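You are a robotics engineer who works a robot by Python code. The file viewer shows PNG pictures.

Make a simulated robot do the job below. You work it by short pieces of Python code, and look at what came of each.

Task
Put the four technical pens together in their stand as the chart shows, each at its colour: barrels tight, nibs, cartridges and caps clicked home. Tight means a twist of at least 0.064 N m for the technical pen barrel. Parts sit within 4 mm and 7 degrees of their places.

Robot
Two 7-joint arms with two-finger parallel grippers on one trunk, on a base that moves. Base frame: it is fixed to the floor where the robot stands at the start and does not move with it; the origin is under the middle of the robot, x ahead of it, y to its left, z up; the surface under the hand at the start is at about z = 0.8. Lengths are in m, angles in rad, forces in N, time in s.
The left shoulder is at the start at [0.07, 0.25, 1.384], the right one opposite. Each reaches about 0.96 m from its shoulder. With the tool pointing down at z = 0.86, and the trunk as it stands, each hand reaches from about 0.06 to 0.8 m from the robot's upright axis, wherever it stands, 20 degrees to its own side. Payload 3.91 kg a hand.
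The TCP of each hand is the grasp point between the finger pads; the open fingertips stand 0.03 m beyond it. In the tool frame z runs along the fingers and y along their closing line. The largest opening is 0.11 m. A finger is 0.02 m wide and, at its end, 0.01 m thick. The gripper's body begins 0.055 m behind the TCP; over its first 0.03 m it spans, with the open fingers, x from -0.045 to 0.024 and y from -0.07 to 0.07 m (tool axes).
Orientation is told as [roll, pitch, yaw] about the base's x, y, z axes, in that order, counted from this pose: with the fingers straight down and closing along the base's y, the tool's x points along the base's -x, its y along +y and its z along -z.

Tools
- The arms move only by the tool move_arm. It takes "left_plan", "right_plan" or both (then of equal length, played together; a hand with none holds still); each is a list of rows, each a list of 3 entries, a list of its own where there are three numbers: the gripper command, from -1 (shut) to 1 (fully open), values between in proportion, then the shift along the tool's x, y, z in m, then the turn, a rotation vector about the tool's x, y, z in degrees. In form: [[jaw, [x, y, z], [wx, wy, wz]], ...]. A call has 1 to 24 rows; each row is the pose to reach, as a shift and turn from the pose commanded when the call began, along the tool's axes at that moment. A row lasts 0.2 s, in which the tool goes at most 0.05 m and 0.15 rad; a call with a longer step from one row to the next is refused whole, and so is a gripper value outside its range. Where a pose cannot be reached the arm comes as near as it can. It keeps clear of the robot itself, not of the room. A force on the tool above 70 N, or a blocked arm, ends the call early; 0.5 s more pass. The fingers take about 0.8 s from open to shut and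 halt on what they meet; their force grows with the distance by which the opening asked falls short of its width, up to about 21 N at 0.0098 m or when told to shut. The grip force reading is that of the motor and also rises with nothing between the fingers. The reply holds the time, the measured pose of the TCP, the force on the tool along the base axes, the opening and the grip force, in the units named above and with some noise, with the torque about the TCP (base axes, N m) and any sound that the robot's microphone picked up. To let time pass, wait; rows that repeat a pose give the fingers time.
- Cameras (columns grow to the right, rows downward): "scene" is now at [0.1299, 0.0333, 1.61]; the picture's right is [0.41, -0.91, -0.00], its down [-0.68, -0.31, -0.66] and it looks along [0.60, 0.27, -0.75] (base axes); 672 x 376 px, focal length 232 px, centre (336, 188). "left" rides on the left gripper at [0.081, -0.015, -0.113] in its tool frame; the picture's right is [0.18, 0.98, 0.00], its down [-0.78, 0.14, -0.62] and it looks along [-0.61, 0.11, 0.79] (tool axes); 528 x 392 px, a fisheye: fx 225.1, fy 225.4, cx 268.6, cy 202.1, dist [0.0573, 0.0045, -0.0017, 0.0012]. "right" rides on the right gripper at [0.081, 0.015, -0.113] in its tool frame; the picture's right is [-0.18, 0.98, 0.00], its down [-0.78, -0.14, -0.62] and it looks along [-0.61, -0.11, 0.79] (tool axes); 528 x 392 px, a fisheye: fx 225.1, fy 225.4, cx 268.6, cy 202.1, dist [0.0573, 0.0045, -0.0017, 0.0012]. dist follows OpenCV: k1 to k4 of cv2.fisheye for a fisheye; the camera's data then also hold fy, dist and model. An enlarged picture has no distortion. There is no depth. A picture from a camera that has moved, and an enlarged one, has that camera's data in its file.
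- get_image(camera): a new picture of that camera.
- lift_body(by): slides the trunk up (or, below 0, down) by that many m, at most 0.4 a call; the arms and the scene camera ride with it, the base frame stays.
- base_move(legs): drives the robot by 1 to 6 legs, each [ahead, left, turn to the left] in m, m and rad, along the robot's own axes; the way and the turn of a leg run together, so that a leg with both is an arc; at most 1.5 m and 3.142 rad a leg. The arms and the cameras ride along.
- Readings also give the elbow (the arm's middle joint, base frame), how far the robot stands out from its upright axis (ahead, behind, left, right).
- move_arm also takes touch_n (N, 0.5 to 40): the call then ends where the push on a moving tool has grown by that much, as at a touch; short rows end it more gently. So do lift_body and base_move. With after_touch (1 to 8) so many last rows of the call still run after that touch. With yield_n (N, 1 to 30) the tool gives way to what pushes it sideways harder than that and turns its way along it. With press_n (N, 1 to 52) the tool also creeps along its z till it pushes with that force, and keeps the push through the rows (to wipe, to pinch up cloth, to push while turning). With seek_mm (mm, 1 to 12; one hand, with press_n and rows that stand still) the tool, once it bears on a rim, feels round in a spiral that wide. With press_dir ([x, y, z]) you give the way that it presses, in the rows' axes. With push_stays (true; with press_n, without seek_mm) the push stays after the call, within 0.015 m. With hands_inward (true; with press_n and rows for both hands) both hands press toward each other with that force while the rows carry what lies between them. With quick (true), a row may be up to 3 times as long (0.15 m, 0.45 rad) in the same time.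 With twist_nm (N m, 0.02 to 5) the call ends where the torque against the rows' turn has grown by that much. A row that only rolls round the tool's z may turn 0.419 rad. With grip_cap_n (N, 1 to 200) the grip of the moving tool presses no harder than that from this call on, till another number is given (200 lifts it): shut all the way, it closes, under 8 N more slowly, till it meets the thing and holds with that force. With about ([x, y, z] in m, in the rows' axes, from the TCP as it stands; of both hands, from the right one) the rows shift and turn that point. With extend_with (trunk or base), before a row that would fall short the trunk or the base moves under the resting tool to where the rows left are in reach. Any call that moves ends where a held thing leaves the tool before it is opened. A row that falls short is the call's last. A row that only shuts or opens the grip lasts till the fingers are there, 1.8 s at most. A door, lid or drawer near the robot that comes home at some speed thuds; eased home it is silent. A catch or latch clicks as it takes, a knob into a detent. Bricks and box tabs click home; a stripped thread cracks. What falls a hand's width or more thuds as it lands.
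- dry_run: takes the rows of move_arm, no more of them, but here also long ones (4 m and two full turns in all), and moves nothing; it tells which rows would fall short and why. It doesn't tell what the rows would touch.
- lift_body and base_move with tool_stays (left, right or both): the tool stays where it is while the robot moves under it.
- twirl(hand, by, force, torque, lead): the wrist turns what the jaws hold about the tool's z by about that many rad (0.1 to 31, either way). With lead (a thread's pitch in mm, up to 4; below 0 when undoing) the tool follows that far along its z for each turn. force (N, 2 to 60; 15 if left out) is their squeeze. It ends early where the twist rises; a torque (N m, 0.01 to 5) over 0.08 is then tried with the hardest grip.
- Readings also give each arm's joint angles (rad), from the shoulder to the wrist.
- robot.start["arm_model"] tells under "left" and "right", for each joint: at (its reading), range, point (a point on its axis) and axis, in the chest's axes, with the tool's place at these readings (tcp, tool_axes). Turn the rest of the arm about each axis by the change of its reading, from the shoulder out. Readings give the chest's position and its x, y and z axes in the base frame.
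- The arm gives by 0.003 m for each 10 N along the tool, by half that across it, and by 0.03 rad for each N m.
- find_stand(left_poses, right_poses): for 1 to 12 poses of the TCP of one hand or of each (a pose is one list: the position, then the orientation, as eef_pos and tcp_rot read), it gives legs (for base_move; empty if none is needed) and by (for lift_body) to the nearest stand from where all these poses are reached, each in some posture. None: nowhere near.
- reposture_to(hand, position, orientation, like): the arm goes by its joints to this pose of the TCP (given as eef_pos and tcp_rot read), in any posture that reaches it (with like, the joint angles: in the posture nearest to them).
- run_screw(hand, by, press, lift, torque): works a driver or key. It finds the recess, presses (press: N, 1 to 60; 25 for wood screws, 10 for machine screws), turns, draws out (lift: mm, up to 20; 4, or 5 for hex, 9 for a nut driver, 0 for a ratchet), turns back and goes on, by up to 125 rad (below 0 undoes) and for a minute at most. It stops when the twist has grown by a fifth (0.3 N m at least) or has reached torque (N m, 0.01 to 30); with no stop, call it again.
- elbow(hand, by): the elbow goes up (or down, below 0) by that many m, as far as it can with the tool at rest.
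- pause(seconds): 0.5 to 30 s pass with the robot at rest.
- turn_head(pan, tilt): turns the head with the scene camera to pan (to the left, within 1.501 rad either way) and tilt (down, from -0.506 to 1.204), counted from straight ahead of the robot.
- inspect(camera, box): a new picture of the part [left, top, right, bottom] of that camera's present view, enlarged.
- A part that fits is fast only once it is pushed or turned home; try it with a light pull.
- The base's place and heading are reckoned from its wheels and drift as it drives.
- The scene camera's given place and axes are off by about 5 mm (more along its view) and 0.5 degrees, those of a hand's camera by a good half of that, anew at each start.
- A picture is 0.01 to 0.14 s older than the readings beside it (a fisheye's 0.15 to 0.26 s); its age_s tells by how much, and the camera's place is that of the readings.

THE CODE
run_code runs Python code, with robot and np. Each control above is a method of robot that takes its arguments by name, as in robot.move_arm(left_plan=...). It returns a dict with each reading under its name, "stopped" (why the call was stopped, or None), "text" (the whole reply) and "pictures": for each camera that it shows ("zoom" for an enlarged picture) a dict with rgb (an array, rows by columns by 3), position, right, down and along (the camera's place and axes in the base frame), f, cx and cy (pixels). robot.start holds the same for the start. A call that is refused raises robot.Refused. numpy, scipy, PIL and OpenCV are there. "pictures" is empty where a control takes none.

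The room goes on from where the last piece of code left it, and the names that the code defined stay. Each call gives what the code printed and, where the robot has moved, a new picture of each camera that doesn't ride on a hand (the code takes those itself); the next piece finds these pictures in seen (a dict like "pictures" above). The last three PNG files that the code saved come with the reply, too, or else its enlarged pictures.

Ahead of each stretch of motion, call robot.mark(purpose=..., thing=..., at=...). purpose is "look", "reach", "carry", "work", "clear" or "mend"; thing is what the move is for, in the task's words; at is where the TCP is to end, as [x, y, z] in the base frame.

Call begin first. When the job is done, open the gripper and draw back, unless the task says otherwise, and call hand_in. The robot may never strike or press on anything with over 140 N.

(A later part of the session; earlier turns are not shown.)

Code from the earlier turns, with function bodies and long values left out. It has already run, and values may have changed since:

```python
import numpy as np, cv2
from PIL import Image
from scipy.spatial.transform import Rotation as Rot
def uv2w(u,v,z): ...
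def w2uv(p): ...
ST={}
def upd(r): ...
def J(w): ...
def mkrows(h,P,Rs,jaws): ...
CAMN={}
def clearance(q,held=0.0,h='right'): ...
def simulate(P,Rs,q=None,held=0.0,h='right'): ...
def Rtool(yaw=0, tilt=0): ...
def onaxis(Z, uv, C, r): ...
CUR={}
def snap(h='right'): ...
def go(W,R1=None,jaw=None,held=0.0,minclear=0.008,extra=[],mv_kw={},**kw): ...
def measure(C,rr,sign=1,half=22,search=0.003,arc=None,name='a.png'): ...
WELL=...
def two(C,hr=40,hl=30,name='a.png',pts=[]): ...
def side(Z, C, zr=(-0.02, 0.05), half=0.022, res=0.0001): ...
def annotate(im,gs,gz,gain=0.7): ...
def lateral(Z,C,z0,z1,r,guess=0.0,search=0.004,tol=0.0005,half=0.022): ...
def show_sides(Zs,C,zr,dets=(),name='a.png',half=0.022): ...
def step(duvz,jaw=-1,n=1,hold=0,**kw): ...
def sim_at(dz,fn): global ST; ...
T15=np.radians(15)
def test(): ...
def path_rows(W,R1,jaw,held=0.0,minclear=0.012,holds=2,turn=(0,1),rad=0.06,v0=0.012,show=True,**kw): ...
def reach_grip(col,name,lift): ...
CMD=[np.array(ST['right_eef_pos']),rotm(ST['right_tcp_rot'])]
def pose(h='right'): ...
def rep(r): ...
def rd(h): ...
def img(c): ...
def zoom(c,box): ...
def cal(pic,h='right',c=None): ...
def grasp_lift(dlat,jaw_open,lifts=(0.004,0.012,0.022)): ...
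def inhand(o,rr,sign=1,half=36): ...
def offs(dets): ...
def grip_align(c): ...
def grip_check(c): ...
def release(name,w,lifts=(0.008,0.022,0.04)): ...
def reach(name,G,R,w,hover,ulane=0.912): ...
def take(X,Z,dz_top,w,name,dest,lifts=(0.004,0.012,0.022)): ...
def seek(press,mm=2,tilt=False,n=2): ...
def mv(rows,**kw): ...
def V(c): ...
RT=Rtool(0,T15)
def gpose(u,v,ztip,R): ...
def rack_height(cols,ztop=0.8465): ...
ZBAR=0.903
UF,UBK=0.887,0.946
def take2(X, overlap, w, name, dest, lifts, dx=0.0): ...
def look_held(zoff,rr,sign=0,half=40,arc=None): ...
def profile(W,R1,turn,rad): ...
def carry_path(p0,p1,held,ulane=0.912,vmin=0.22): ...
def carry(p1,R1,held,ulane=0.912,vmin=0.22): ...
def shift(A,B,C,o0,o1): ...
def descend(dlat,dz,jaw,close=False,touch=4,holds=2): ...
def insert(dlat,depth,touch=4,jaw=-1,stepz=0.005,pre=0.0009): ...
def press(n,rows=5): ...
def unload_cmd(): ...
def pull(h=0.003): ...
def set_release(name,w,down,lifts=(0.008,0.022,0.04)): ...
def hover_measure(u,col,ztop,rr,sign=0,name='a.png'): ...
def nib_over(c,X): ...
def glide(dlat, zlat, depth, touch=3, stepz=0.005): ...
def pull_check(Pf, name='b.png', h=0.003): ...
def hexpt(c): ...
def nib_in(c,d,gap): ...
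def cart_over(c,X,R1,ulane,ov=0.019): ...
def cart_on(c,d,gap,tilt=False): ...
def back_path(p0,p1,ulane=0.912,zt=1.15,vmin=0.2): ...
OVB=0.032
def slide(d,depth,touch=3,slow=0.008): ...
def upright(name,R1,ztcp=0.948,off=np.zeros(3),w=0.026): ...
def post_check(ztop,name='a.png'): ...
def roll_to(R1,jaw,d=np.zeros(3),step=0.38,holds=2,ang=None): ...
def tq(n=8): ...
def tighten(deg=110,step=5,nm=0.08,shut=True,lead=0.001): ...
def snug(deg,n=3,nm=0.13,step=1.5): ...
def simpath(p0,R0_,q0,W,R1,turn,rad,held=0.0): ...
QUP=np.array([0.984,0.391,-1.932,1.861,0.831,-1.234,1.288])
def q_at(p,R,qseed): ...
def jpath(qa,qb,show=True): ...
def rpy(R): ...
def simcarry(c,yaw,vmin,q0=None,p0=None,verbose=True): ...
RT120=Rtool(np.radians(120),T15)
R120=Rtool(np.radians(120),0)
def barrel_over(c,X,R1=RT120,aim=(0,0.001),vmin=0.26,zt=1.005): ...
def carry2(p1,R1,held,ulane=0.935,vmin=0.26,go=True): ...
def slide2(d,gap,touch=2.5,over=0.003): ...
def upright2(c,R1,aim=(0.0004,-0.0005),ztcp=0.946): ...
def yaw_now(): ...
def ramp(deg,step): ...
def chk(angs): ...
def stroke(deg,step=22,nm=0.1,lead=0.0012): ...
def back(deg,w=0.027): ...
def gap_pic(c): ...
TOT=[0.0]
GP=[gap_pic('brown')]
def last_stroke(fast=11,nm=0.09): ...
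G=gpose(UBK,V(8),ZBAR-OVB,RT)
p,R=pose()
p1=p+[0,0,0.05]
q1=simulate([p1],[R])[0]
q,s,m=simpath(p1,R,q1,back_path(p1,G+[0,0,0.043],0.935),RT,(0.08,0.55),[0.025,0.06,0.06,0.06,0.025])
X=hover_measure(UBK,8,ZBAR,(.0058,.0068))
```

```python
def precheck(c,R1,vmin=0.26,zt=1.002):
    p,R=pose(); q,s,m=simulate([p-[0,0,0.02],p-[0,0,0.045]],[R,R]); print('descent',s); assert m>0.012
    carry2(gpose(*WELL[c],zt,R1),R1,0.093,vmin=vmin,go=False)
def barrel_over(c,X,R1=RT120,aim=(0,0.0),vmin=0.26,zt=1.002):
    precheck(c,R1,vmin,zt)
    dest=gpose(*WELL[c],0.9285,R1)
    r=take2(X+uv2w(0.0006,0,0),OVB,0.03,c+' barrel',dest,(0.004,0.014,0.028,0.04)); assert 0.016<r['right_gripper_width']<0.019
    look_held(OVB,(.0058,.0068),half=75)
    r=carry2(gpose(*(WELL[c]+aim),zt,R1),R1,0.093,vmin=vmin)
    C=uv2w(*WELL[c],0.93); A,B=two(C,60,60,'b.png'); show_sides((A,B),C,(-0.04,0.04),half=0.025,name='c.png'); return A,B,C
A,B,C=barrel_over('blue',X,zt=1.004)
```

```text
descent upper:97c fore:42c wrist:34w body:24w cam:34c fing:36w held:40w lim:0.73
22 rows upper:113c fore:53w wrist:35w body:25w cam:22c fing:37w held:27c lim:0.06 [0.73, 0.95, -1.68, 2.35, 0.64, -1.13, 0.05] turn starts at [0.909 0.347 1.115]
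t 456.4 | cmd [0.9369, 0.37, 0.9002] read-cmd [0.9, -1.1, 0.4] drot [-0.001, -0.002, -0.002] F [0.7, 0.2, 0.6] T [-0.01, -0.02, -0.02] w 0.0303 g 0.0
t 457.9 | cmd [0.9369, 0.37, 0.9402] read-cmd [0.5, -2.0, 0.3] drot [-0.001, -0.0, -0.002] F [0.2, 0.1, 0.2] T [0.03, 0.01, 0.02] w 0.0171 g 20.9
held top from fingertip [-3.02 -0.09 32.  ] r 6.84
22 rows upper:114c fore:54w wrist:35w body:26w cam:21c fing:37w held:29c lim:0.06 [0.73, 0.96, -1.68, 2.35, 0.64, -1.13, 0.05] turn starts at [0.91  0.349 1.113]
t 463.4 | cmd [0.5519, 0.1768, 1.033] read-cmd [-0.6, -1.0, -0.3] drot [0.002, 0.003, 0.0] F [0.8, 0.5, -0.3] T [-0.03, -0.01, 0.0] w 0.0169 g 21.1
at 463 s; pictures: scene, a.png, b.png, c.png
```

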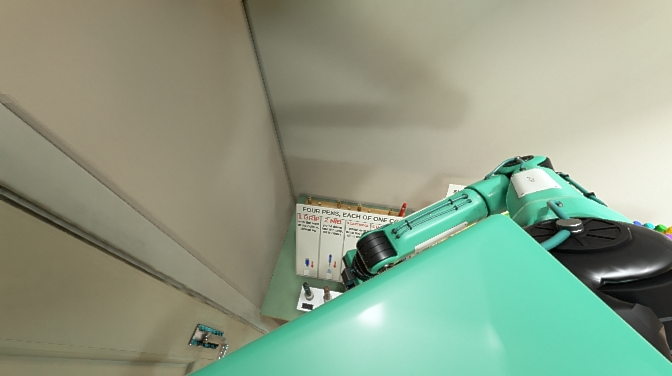

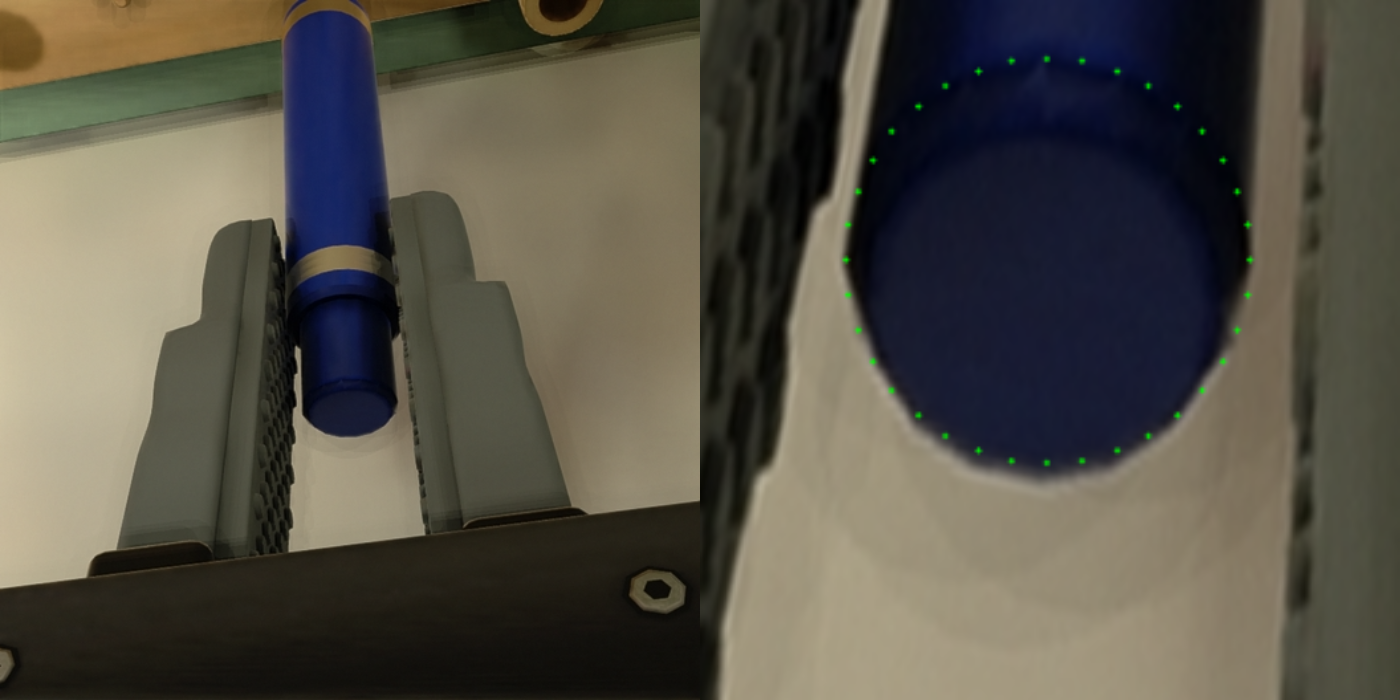

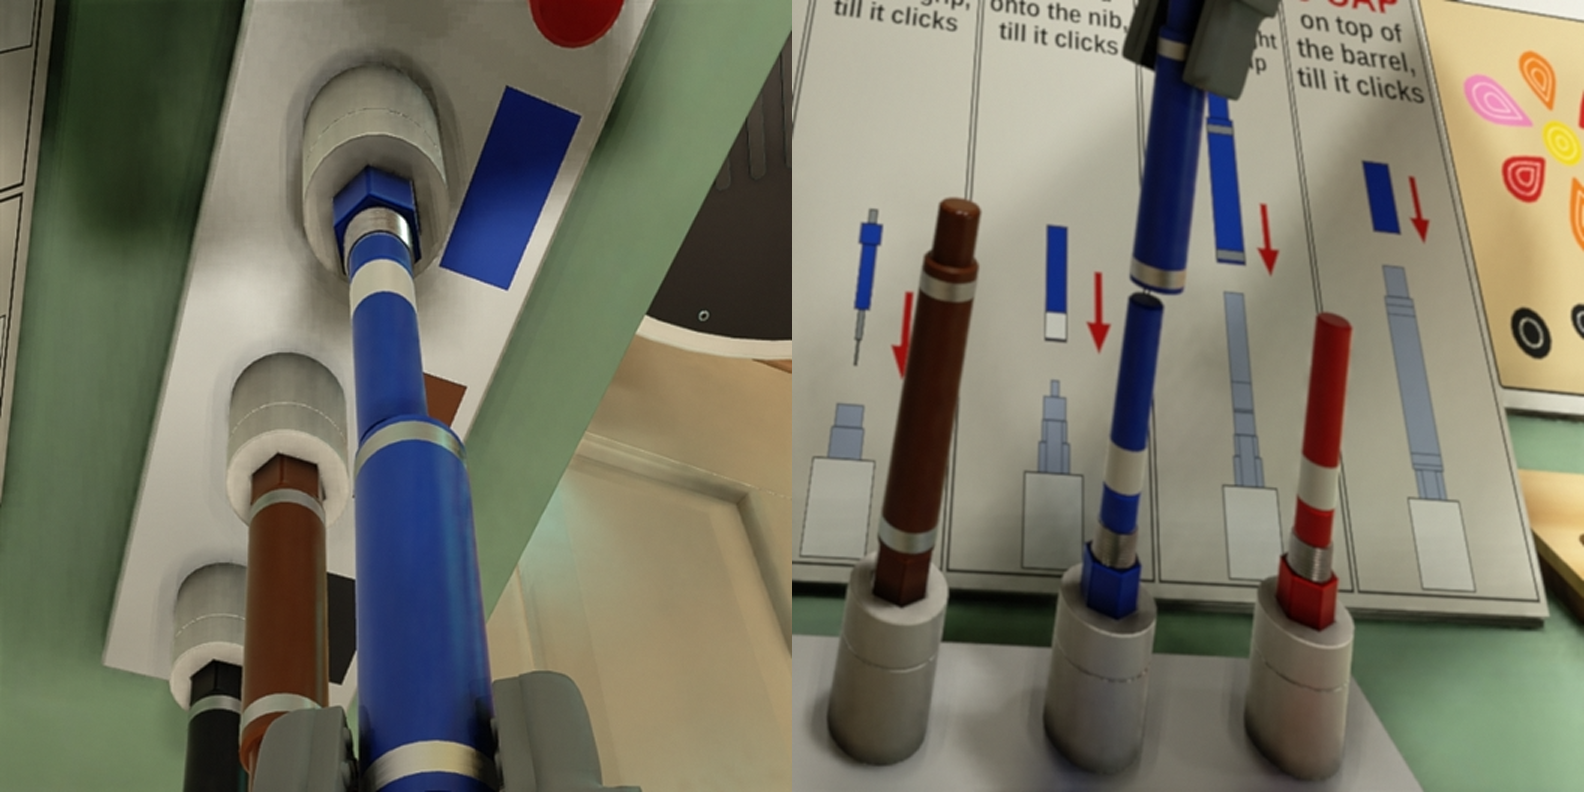

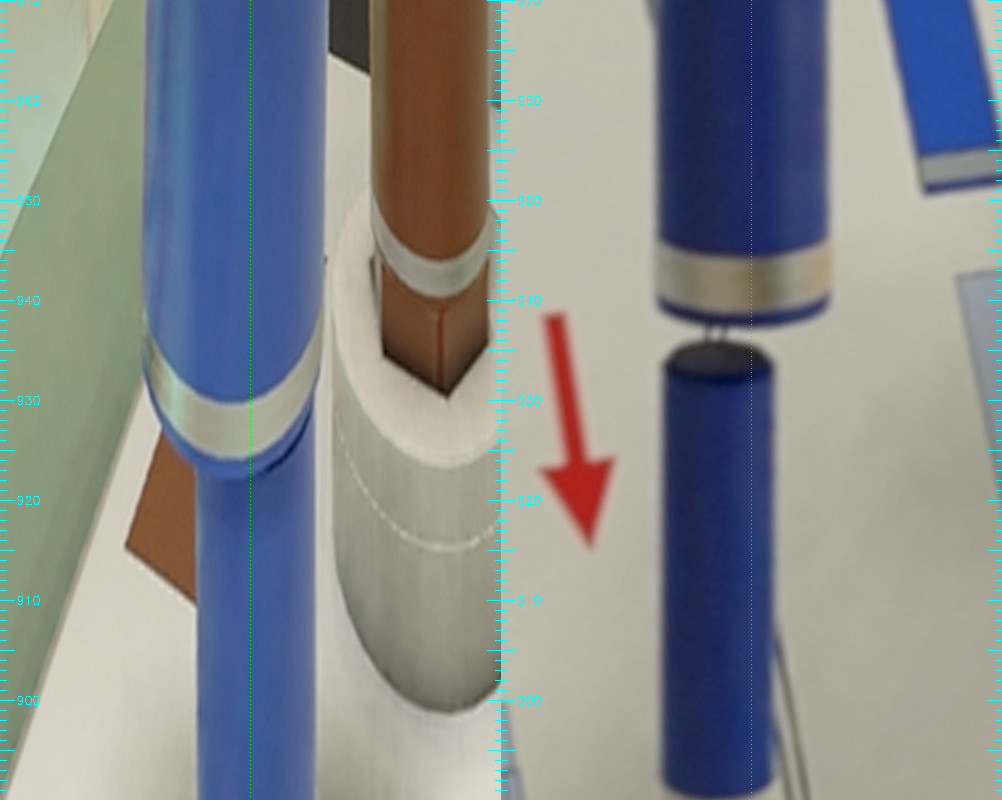

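```python
def slide3(d,gap,touch=2.5):
    p,R=pose(); k=max(2,int(np.ceil(np.linalg.norm(d)/0.0006))); z0_=max(0.001,gap-0.003); z1=gap+0.003; z2=gap+0.060
    P=[p+np.r_[d[:2],0]*(i+1)/k-[0,0,z0_*(i+1)/k] for i in range(k)]; a=p+np.r_[d[:2],0]
    P+=[a-[0,0,z] for z in list(np.linspace(z0_,z1,4)[1:])+list(np.linspace(z1,z2,13)[1:])]; P+=[P[-1]]
    z0=ST['right_eef_pos'][2]; r=mv(mkrows('right',P,[R]*len(P),[-1]*len(P)),touch_n=touch); went=z0-r['right_eef_pos'][2]; print('went',round(went*1e3,1),'of',round(z2*1e3,1)); return r,went
d=shift(A,B,C,-2.2,2.5)*0.92
r,went=slide3(d,0.0055)
C=uv2w(*WELL['blue'],0.875 if went>0.03 else 0.93); A,B=two(C,45,45,'b.png'); show_sides((A,B),C,(-0.03,0.04),half=0.025,name='c.png')
```

```text
shift [1.47 2.11 0.  ]
t 467.6 | cmd [0.5532, 0.1787, 0.9675] read-cmd [-1.5, -1.7, -1.0] drot [0.002, 0.003, 0.0] F [0.5, 0.3, -0.1] T [-0.04, -0.03, -0.01] w 0.0169 g 20.7
went 66.2 of 65.5
at 468 s; pictures: scene, b.png, c.png
```

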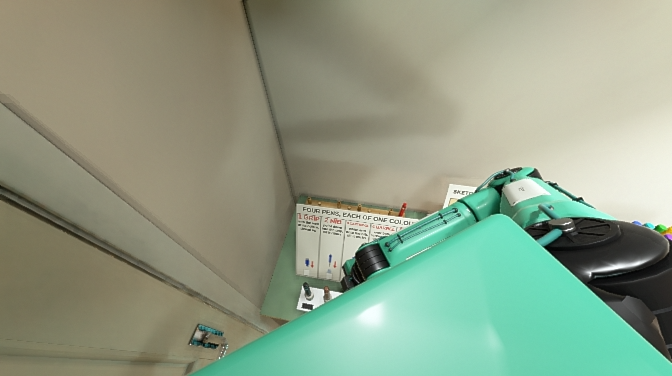

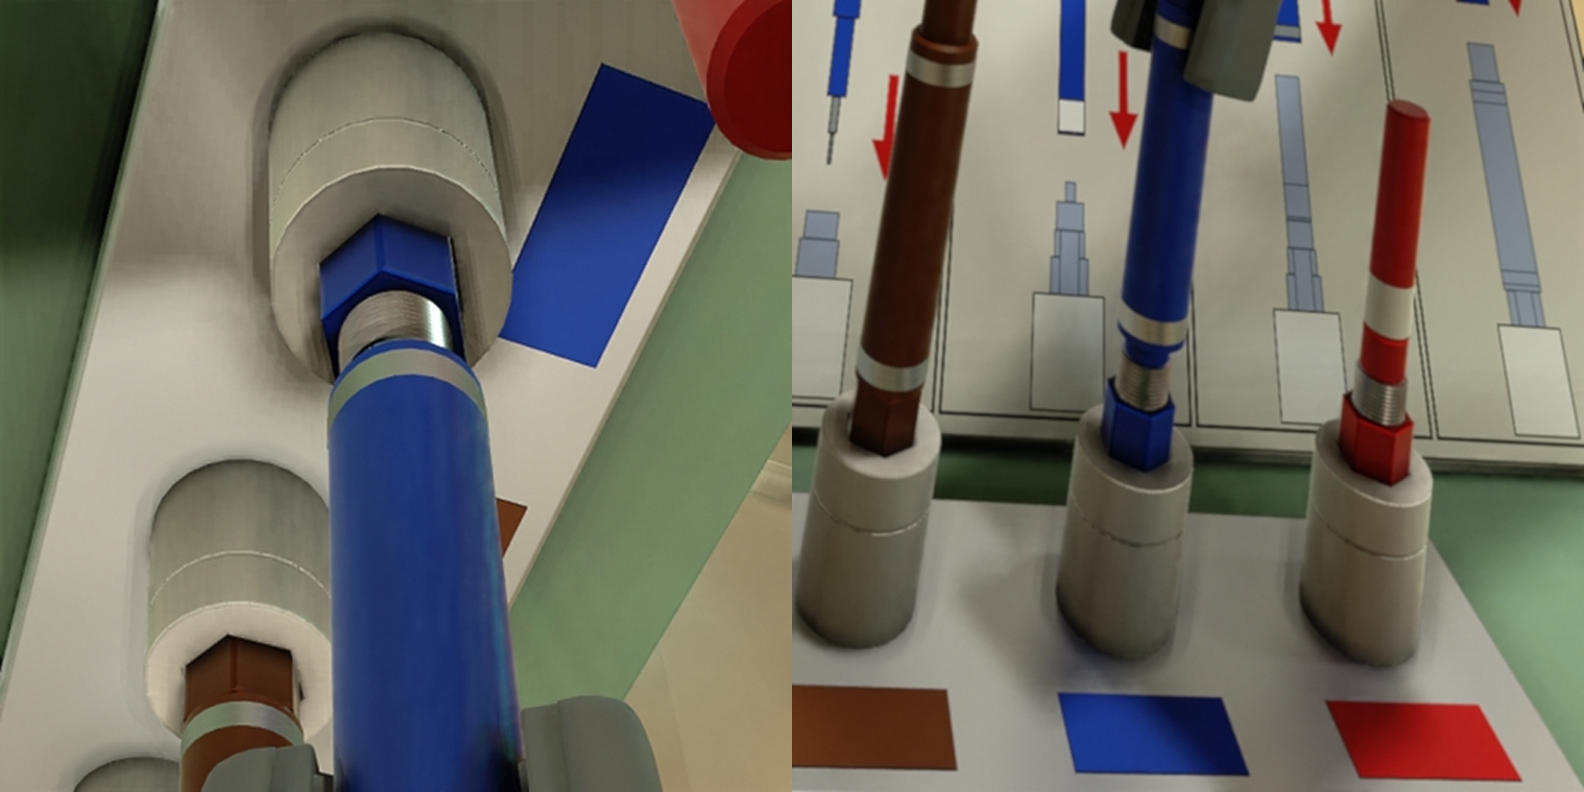

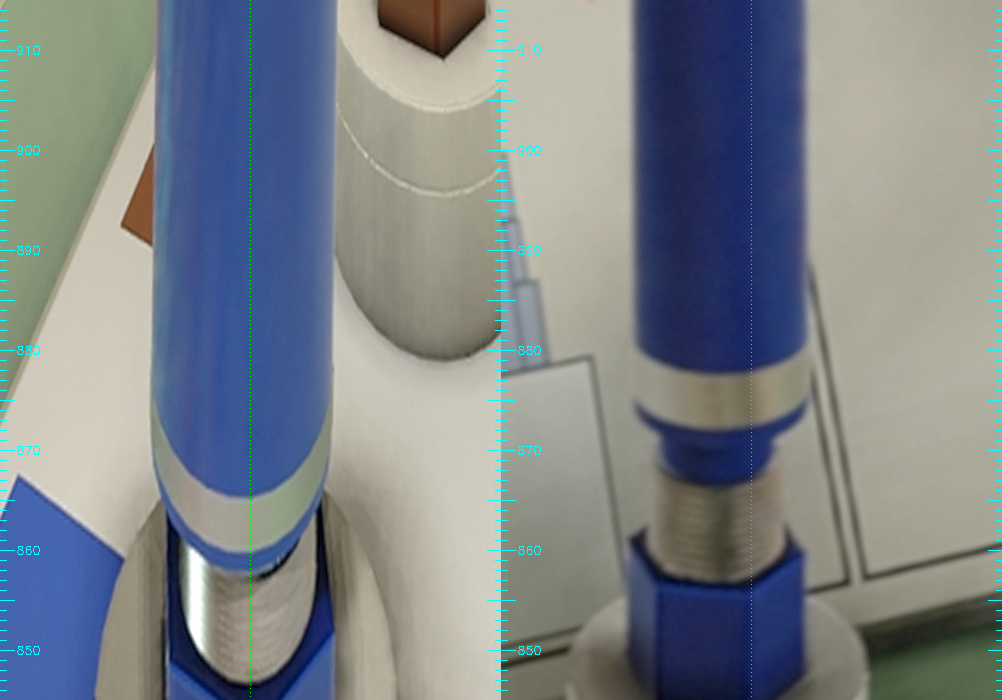

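```python
d=shift(A,B,C,-0.65,0.5)*0.9
r,went=glide(d,0.003,0.015,touch=2.5,stepz=0.0015)
A,B=two(C,45,45,'b.png'); show_sides((A,B),C,(-0.03,0.04),half=0.025,name='c.png')
```

```text
shift [0.57 0.31 0.  ]
t 469.8 | cmd [0.5537, 0.179, 0.9592] read-cmd [-1.6, -0.3, -1.0] drot [0.0, 0.005, 0.001] F [0.8, -0.2, 0.0] T [0.0, -0.02, -0.03] w 0.0169 g 20.9
   >> stopped in row 9 (right hand): the force on the tool changed by as much as was asked; the commanded pose now lies on the row's line, as far along as the tool got
went 8.3
at 470 s; pictures: scene, b.png, c.png
```

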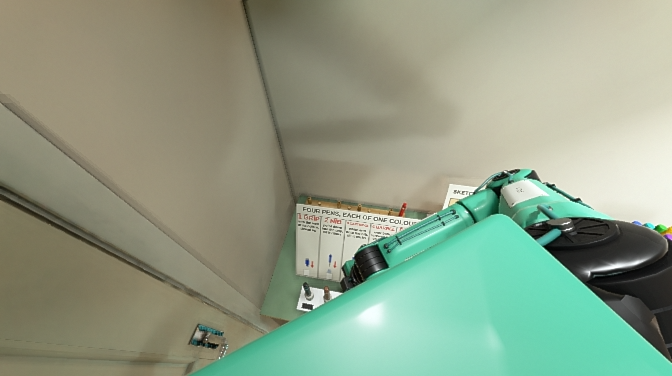

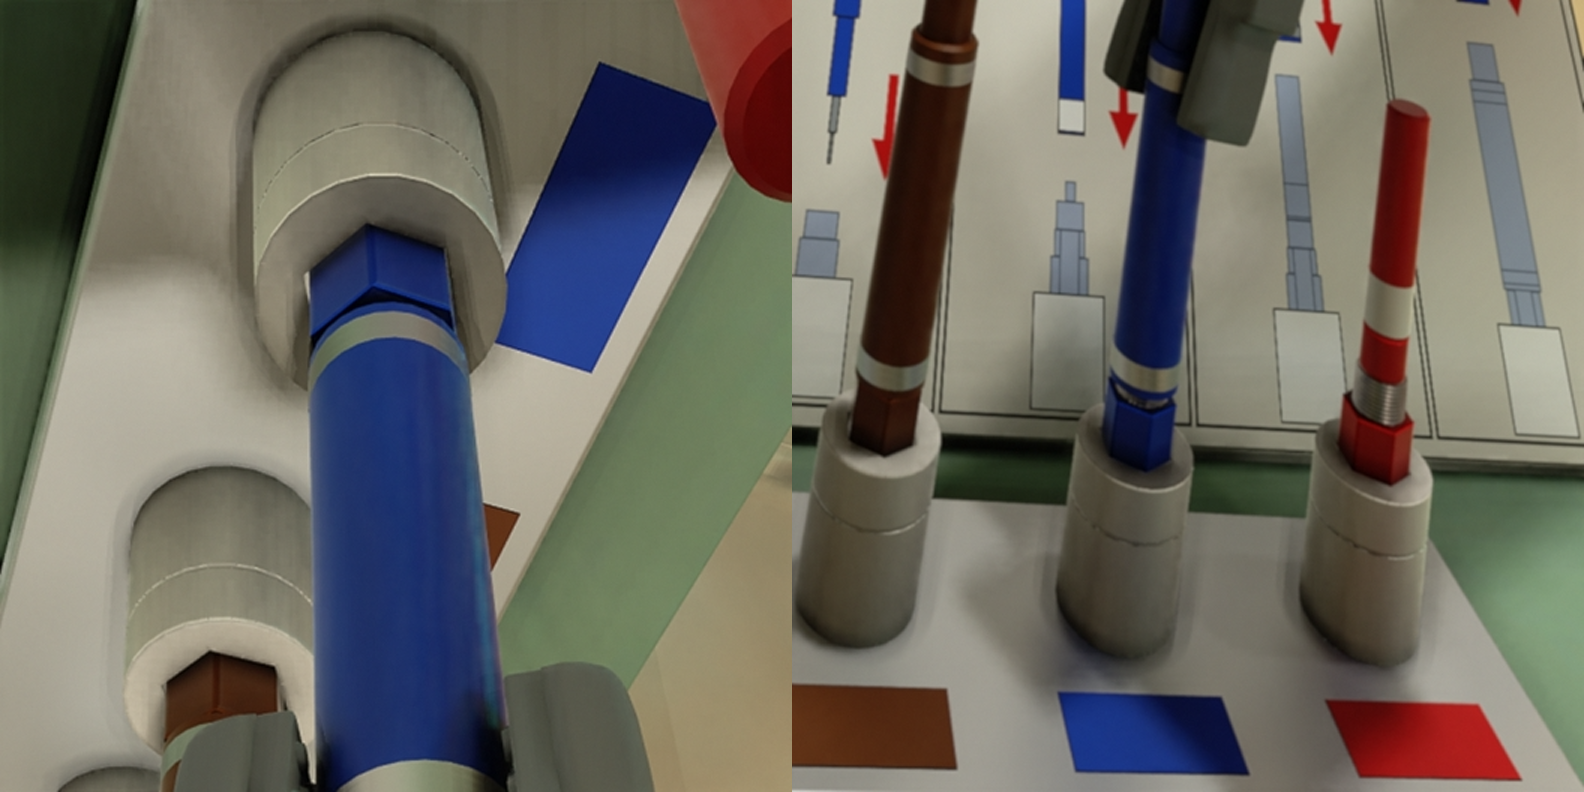

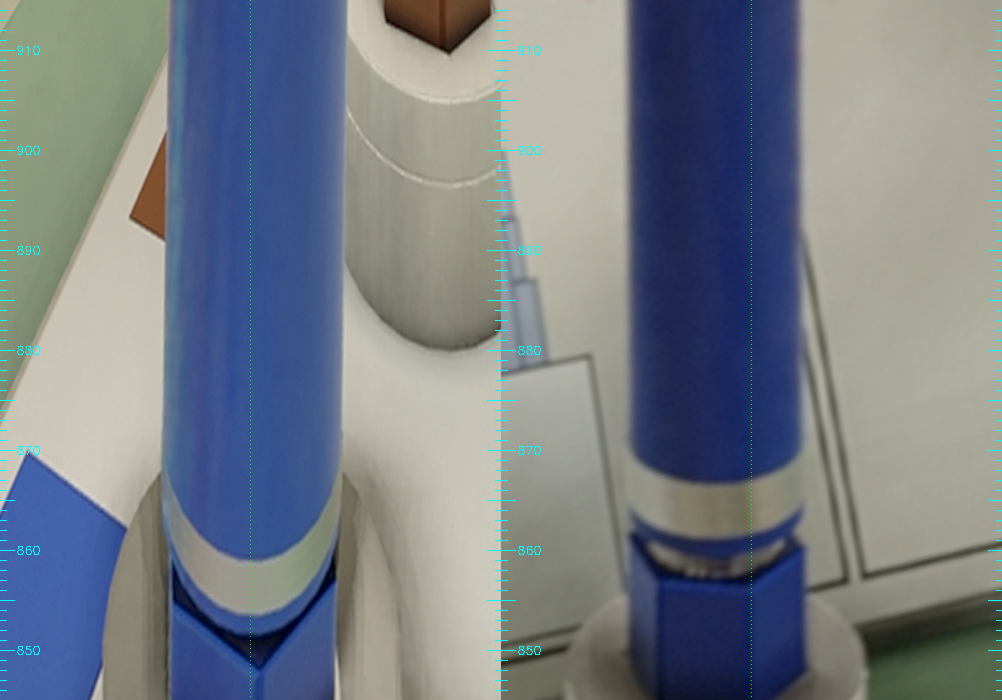

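```python
o=upright2('blue',R120,aim=(0.0004,-0.0002)); print(ST['right_joint angles'])
p,R=pose(); print(simulate([p]*8,[R@Rot.from_rotvec([0,0,np.radians(a)]).as_matrix() for a in np.linspace(20,155,8)]))
```

```text
off [-1.5 -2.4  0. ]
upper:123c fore:107c wrist:126c body:89c cam:102c fing:94c held:119c lim:0.36
t 471.6 | cmd [0.5484, 0.1833, 0.946] read-cmd [-0.4, -0.5, -3.0] drot [0.003, -0.001, -0.002] F [0.0, -0.2, -0.3] T [-0.02, 0.03, 0.02] w 0.0274 g 0.0
post top from tool axis [ 0.85 -0.71  0.  ] tool xy [ 1.04 -0.39] r 6.81
[0.654, 0.733, -1.723, 2.103, 0.562, -1.335, 0.098]
(array([ 0.03259112,  0.62237548, -0.98946747,  2.10094989,  0.35695557,
       -1.5780704 ,  2.31986388]), 'upper:122c fore:106c wrist:139c body:88c cam:155c fing:94c held:119c lim:0.41', np.float64(0.08777889916517509))
at 472 s; pictures: scene, a.png
```

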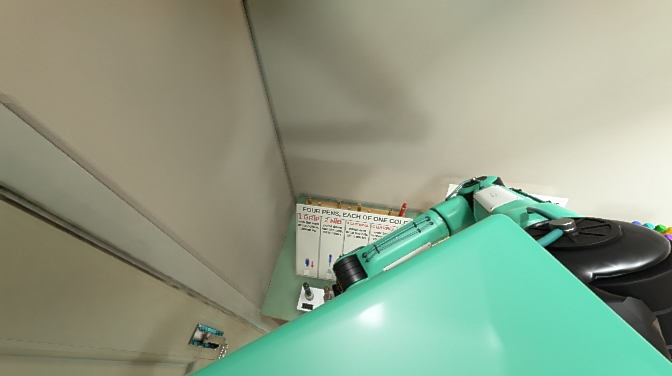

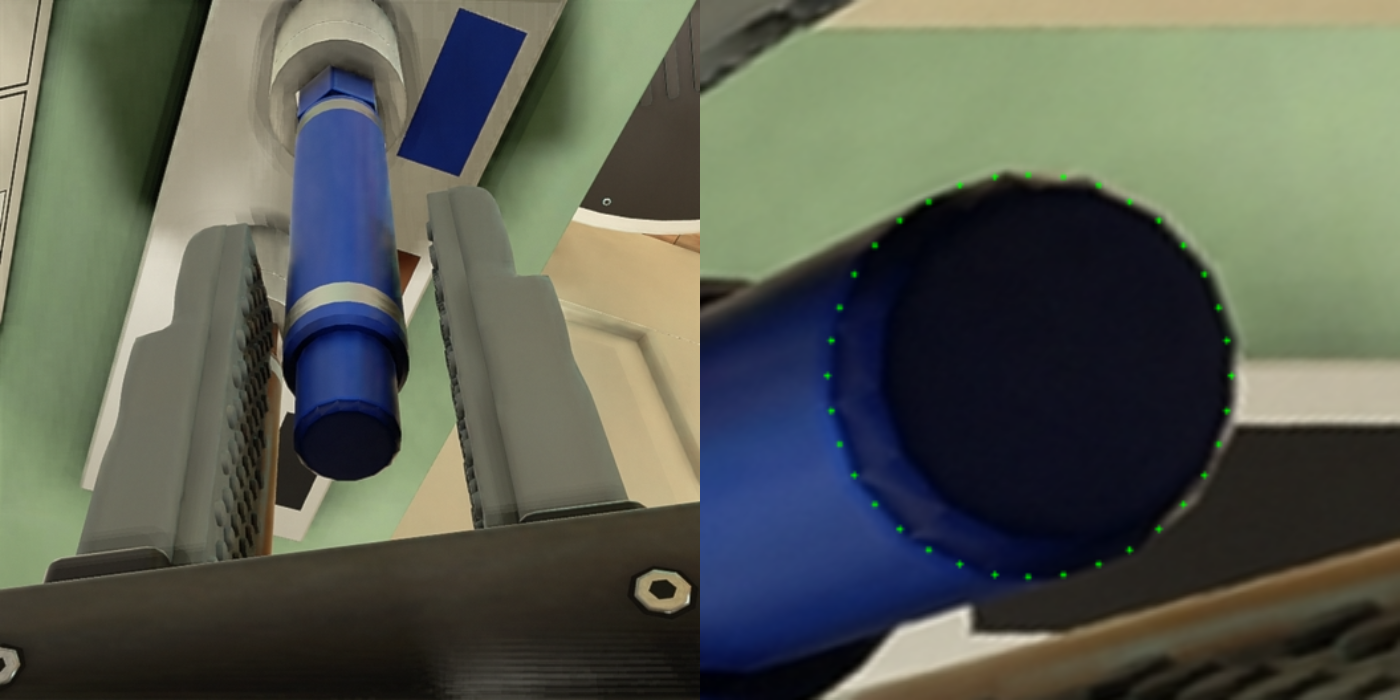

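```python
print(robot.dry_run(right_plan=[[-1,[0,0,0],[0,0,float(a)]] for a in ramp(165,22)])['text'])
TOT=[0.0]; GP=[gap_pic('blue')]
r=stroke(155,lead=0.004)
for k in range(4):
    if r['stopped']: break
    back(190); r=stroke(190)
    if k==0: GP.append(gap_pic('blue'))
GP.append(gap_pic('blue')); Image.fromarray(np.hstack(GP)).save('b.png'); print(yaw_now(),ST['right_joint angles'])
```

```text
every row is in reach
t 474.3 | cmd [0.5484, 0.1833, 0.9443] read-cmd [-0.9, -1.4, -0.9] drot [0.01, -0.005, -0.006] F [2.0, 2.5, 1.3] T [0.21, -0.1, 0.01] w 0.0171 g 20.9
   total 155
t 477.4 | cmd [0.5484, 0.1833, 0.9443] read-cmd [-0.9, -1.0, -1.4] drot [0.001, 0.001, -0.0] F [0.4, -0.2, 0.3] T [0.03, 0.0, -0.01] w 0.0276 g 0.0
t 480.2 | cmd [0.5484, 0.1833, 0.9436] read-cmd [-1.1, -1.9, -0.6] drot [0.01, -0.007, -0.008] F [2.7, 1.2, 2.1] T [0.12, -0.14, 0.01] w 0.0172 g 21.4
   total 346
t 483.1 | cmd [0.5484, 0.1833, 0.9436] read-cmd [0.6, -0.4, -1.7] drot [0.002, -0.001, 0.004] F [0.6, -0.6, 0.5] T [0.0, 0.0, 0.03] w 0.0273 g 0.0
t 485.9 | cmd [0.5484, 0.1833, 0.943] read-cmd [-1.7, -0.3, -2.3] drot [0.008, -0.007, -0.007] F [0.6, 3.6, 0.3] T [0.32, -0.1, 0.06] w 0.0169 g 20.7
   total 536
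t 488.7 | cmd [0.5484, 0.1833, 0.943] read-cmd [-0.7, -0.1, -1.6] drot [-0.001, -0.001, -0.002] F [0.1, -0.6, 0.2] T [-0.02, 0.01, -0.01] w 0.0267 g 0.0
t 491.5 | cmd [0.5484, 0.1833, 0.9424] read-cmd [-1.1, -0.0, -1.3] drot [0.007, -0.003, -0.002] F [-0.1, 1.7, 0.9] T [0.19, -0.02, 0.06] w 0.0172 g 21.5
   total 726
t 494.3 | cmd [0.5484, 0.1833, 0.9424] read-cmd [-1.2, -0.6, -2.6] drot [-0.004, -0.001, -0.0] F [0.4, 0.1, -0.4] T [0.03, 0.01, 0.01] w 0.0273 g 0.1
t 497.1 | cmd [0.5484, 0.1833, 0.9417] read-cmd [-0.5, -0.7, -0.9] drot [0.004, -0.003, -0.007] F [1.8, 0.2, 2.3] T [0.1, -0.12, -0.01] w 0.0173 g 21.0
   total 917
-35.408791739084876 [0.04, 0.63, -1.004, 2.093, 0.354, -1.56, 2.335]
at 497 s; pictures: scene, b.png
```

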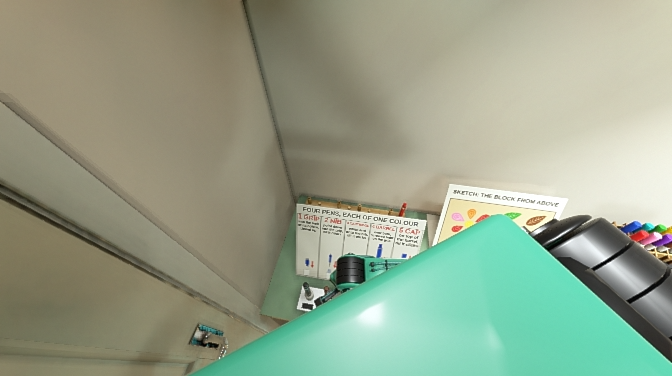

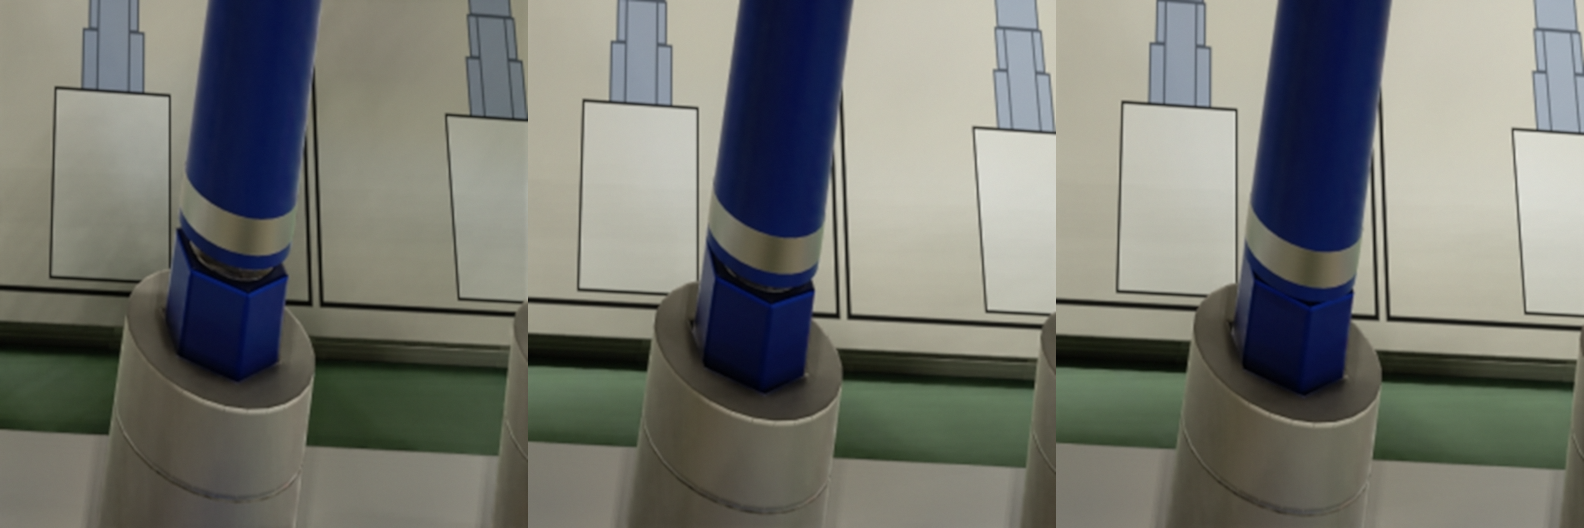

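```python
def back(deg,w=0.027,d=np.zeros(3)):
    a=ramp(-deg,23.5); chk(a); dt=pose()[1].T@d
    return mv([[J(w),[0,0,0],[0,0,0]]]+[[J(w),(dt*x/a[-1]).tolist(),[0,0,float(x)]] for x in a])
back(190,d=np.array([0.0006,0.0007,0])); r=last_stroke()
GP.append(gap_pic('blue')); Image.fromarray(np.hstack(GP[-2:])).save('b.png')
```

```text
t 500.0 | cmd [0.5491, 0.1839, 0.9417] read-cmd [-1.2, -0.6, -1.2] drot [0.001, 0.001, -0.0] F [0.1, 0.2, -0.4] T [-0.02, 0.0, -0.01] w 0.0273 g 0.1
t 505.2 | cmd [0.5477, 0.1835, 0.9404] read-cmd [0.0, 0.0, 0.0] drot [0.0, 0.0, 0.0] F [1.6, -0.2, 0.6] T [0.01, -0.09, 0.01] w 0.0169 g 20.4
   >> stopped in row 21 (right hand): the torque grew by the amount asked; the commanded pose is now the measured one
   total 1080 yaw -9
at 505 s; pictures: scene, b.png
```

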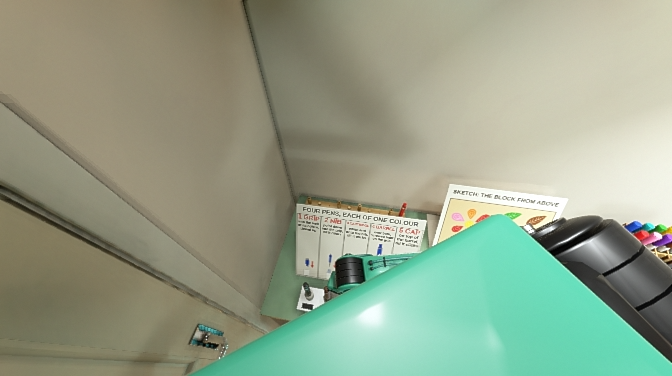

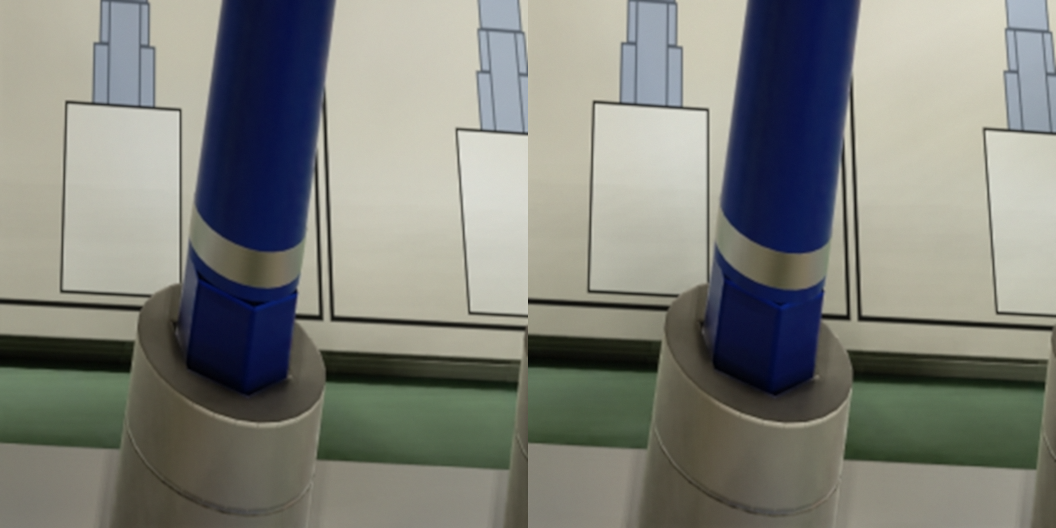

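```python
snug(10,n=3,nm=0.16,step=2)
G=gpose(UBK,V(0),ZBAR-OVB,RT)
p,R=pose(); p1=p+[0,0,0.05]; q1=simulate([p1],[R])[0]
for vm in (0.2,0.26):
    q,s,m=simpath(p1,R,q1,back_path(p1,G+[0,0,0.043],0.935,vmin=vm),RT,(0.08,0.55),[0.025,0.06,0.06,0.06,0.025]); print(np.round(q1,2),np.round(q,2),s)
    print(simulate([G+[0,0,0.02],G],[RT,RT],q=q)[1])
```

```text
t 507.2 | cmd [0.5477, 0.1835, 0.9404] read-cmd [-0.3, -0.2, -0.1] drot [0.003, -0.005, 0.001] F [1.0, -1.3, 1.4] T [-0.06, -0.09, 0.1] w 0.0169 g 20.9
turned 10.0 Tz [0.1, 0.1, 0.14, 0.08] mean 0.105 [1.34, -0.89, 1.75]
[ 0.13  0.67 -1.05  2.22  0.42 -1.67  2.13] [ 0.23  1.09 -0.77  1.57  0.79 -0.99  1.13] upper:137c fore:53w wrist:34w body:24w cam:21c fing:36w held:40w lim:0.11
upper:233w fore:46c wrist:34w body:24w cam:35c fing:36w held:40w lim:1.00
[ 0.13  0.67 -1.05  2.22  0.42 -1.67  2.13] [ 0.23  1.09 -0.77  1.57  0.79 -0.99  1.13] upper:94c fore:53w wrist:34w body:24w cam:21c fing:36w held:40w lim:0.04
upper:232w fore:46c wrist:34w body:24w cam:35c fing:36w held:40w lim:1.00
at 509 s; pictures: scene
```

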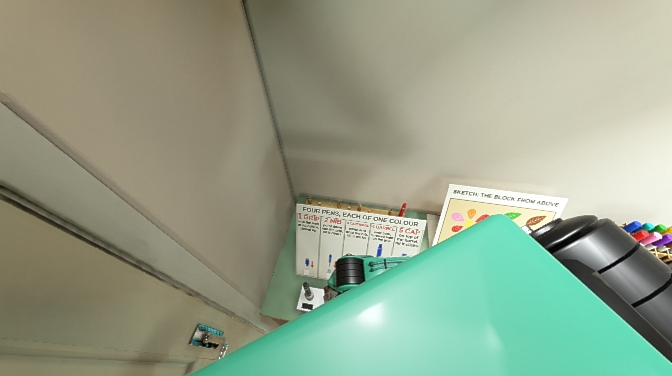

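```python
p1=p+[0,0,0.066]; q1=simulate([p1],[R])[0]
Wb=back_path(p1,G+[0,0,0.043],0.935); print(np.round([w2uv(w) for w in Wb],3))
pw=Wb[1]; qb=q_at(pw,RT,QUP); print(np.round(qb,2)); jpath(q1,qb)
qh,s,m=simpath(pw,RT,qb,Wb[2:],RT,(0,1),[0.06,0.06,0.025]); print(np.round(qh,2),s)
for yaw in (120,140):
    for vm in (0.26,0.30): simcarry('red',yaw,vm,q0=qh,p0=G+[0,0,0.04])
print('low elbow'); simcarry('red',140,0.26,q0=q,p0=G+[0,0,0.04])
```

```text
[[0.552 0.183 1.031]
 [0.7   0.2   1.15 ]
 [0.83  0.09  1.15 ]
 [0.935 0.008 1.055]
 [0.935 0.    0.963]
 [0.938 0.    0.943]]
[ 1.15  0.92 -1.63  2.34  0.89 -1.6   2.09]
[[0.545, 0.181, 1.007, 0.0], [0.56, 0.191, 1.02, 2.0], [0.575, 0.199, 1.033, 4.0], [0.591, 0.205, 1.046, 5.0], [0.606, 0.209, 1.06, 7.0], [0.622, 0.211, 1.074, 8.0], [0.637, 0.211, 1.088, 9.0], [0.653, 0.209, 1.103, 11.0], [0.668, 0.207, 1.119, 12.0], [0.683, 0.203, 1.134, 14.0], [0.697, 0.197, 1.15, 15.0]]
{'upper': 113, 'fore': 124, 'wrist': 142, 'body': 118, 'cam': 213, 'fing': 71, 'held': 77}
[ 0.94  1.19 -1.75  1.57  0.91 -0.75  1.41] upper:117w fore:53w wrist:34w body:24w cam:21c fing:36w held:40w lim:0.18
red 120 0.26 carry [0.98, 1.1, -2.06, 2.43, 0.52, -0.95, 0.16] upper:108w fore:54w wrist:35w body:25w cam:21c fing:37w held:28c lim:0.01
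    up [0.87, 0.83, -2.07, 2.19, 0.5, -1.18, 0.27] upper:147w fore:126c wrist:127c body:89c cam:103c fing:95c held:119c lim:0.29 
    stroke [0.29, 0.89, -1.39, 2.19, 0.44, -1.37, 2.51] upper:155w fore:125c wrist:139c body:88c cam:147c fing:94c held:119c lim:0.32
red 120 0.3 carry [1.0, 1.09, -2.09, 2.43, 0.52, -0.94, 0.17] upper:97w fore:54w wrist:35w body:25w cam:21c fing:37w held:29c lim:0.01
    up [0.89, 0.82, -2.09, 2.19, 0.5, -1.17, 0.29] upper:144w fore:126c wrist:127c body:89c cam:103c fing:95c held:119c lim:0.29 
    stroke [0.31, 0.89, -1.41, 2.19, 0.44, -1.36, 2.52] upper:153w fore:125c wrist:139c body:88c cam:147c fing:94c held:119c lim:0.32
red 140 0.26 carry [1.04, 1.08, -2.07, 2.39, 0.7, -0.94, -0.27] upper:110w fore:54w wrist:35w body:25w cam:22c fing:37w held:29c lim:0.05
    up [0.87, 0.83, -2.07, 2.19, 0.5, -1.18, -0.08] upper:147w fore:124c wrist:118c body:89c cam:73c fing:98c held:119c lim:0.31 
    stroke [0.29, 0.89, -1.39, 2.19, 0.44, -1.37, 2.16] upper:155w fore:125c wrist:139c body:88c cam:118c fing:94c held:119c lim:0.32
red 140 0.3 carry [1.06, 1.07, -2.09, 2.39, 0.7, -0.93, -0.25] upper:98w fore:54w wrist:35w body:25w cam:22c fing:37w held:28c lim:0.05
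    up [0.89, 0.82, -2.09, 2.19, 0.5, -1.17, -0.06] upper:144w fore:124c wrist:118c body:89c cam:73c fing:98c held:119c lim:0.31 
    stroke [0.31, 0.89, -1.41, 2.19, 0.44, -1.36, 2.17] upper:153w fore:125c wrist:139c body:88c cam:118c fing:94c held:119c lim:0.32
low elbow
red 140 0.26 carry [0.37, 1.12, -1.32, 2.39, 0.75, -1.15, -0.54] upper:162w fore:54w wrist:35w body:25w cam:22c fing:37w held:29c lim:0.05
    up [0.31, 0.89, -1.41, 2.19, 0.44, -1.36, -0.45] upper:194c fore:131c wrist:118c body:89c cam:73c fing:98c held:119c lim:0.31 
    stroke [-0.29, 0.64, -0.69, 2.19, 0.27, -1.55, 1.67] upper:199c fore:142c wrist:139c body:88c cam:118c fing:94c held:119c lim:0.32
at 509 s; pictures: none, as the robot has not moved
```

```python
r=release('blue barrel',0.03,lifts=(0.01,0.035,0.066))
robot.mark(purpose='reach',thing='red barrel',at=G.tolist())
r=upd(robot.reposture_to(hand='right',position=pw.tolist(),orientation=rpy(RT),like=qb.tolist())); CMD[0],CMD[1]=pw.copy(),RT.copy(); snap(); rep(r); print(ST['right_joint angles'])
r=mv(path_rows(Wb[2:],RT,J(0.03),rad=[0.06,0.06,0.025],v0=0.012))
X=hover_measure(UBK,0,ZBAR,(.0058,.0068))
Lc=w2uv(cal(CUR['left'],'left')['position']); print('left cam',np.round(Lc,3))
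for yaw in(0,20,40,60,80,100,120,140,160,180):
    R1=Rtool(np.radians(yaw),T15); p1=gpose(*WELL['red'],1.003,R1); cam=w2uv(p1+R1@CAMN['right'][0]); a=WELL['red']-cam[:2]; b=WELL['red']-Lc[:2]
    ang=np.degrees(np.arccos(a@b/np.linalg.norm(a)/np.linalg.norm(b))); q=q_at(p1,R1,np.array([0.87,1.1,-2.0,2.45,0.35,-1.03,0.57])); print(yaw,round(ang),np.round(q,2),{k:round(v[0]*1e3) for k,v in clearance(q).items() if k in('cam','body','wrist')})
```

```text
t 510.3 | cmd [0.5477, 0.1835, 1.0064] read-cmd [-1.5, 0.3, -0.4] drot [0.0, 0.002, -0.004] F [0.5, -0.3, 0.7] T [0.01, -0.01, -0.02] w 0.0303 g 0.0
t 513.0 | cmd [0.7, 0.2, 1.15] read-cmd [-0.0, -0.1, 0.8] drot [0.0, -0.0, -0.004] F [0.8, 0.4, 0.8] T [-0.02, -0.03, 0.0] w 0.0303 g 0.1
[1.105, 0.923, -1.578, 2.346, 0.874, -1.627, 2.075]
14 rows upper:118w fore:54w wrist:35w body:25w cam:20c fing:37w held:41w lim:0.17 q [0.89, 1.2, -1.69, 1.58, 0.9, -0.76, 1.4]
t 517.0 | cmd [0.9382, 0.0003, 0.943] read-cmd [-1.9, 0.7, 0.8] drot [-0.0, 0.001, -0.004] F [0.5, -0.4, -0.4] T [0.0, -0.05, -0.03] w 0.0303 g 0.1
[[0.8864, 0.0473, 0.8463], [0.8866, 0.1859, 0.8463]] scale 0.9938 -> rack is higher than assumed by -1.13 mm
top [9.444e-01 9.000e-04 9.019e-01] r 6.95 score 1.02 from fingertip [  0.3  -0.1 -12.9]
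left cam [0.213 0.313 1.066]
0 23 [ 0.4   0.84 -1.55  2.44  0.21 -1.76  2.18] {'wrist': 212, 'body': 190, 'cam': 294}
20 43 [ 0.47  0.9  -1.66  2.46  0.16 -1.62  1.9 ] {'wrist': 210, 'body': 170, 'cam': 287}
40 63 [ 0.55  0.96 -1.75  2.48  0.14 -1.47  1.6 ] {'wrist': 205, 'body': 155, 'cam': 270}
60 83 [ 0.64  1.02 -1.84  2.48  0.17 -1.31  1.28] {'wrist': 196, 'body': 146, 'cam': 247}
80 103 [ 0.75  1.07 -1.92  2.47  0.24 -1.16  0.94] {'wrist': 186, 'body': 145, 'cam': 220}
100 123 [ 0.87  1.09 -2.    2.45  0.36 -1.04  0.57] {'wrist': 175, 'body': 133, 'cam': 179}
120 143 [ 1.    1.08 -2.09  2.42  0.51 -0.95  0.19] {'wrist': 164, 'body': 127, 'cam': 140}
140 163 [ 1.14  1.03 -2.19  2.39  0.67 -0.9  -0.19] {'wrist': 156, 'body': 127, 'cam': 110}
160 177 [ 1.26  0.96 -2.28  2.36  0.82 -0.88 -0.54] {'wrist': 150, 'body': 137, 'cam': 92}
180 157 [ 1.36  0.86 -2.37  2.34  0.94 -0.88 -0.86] {'wrist': 148, 'body': 156, 'cam': 87}
at 517 s; pictures: scene, a.png
```

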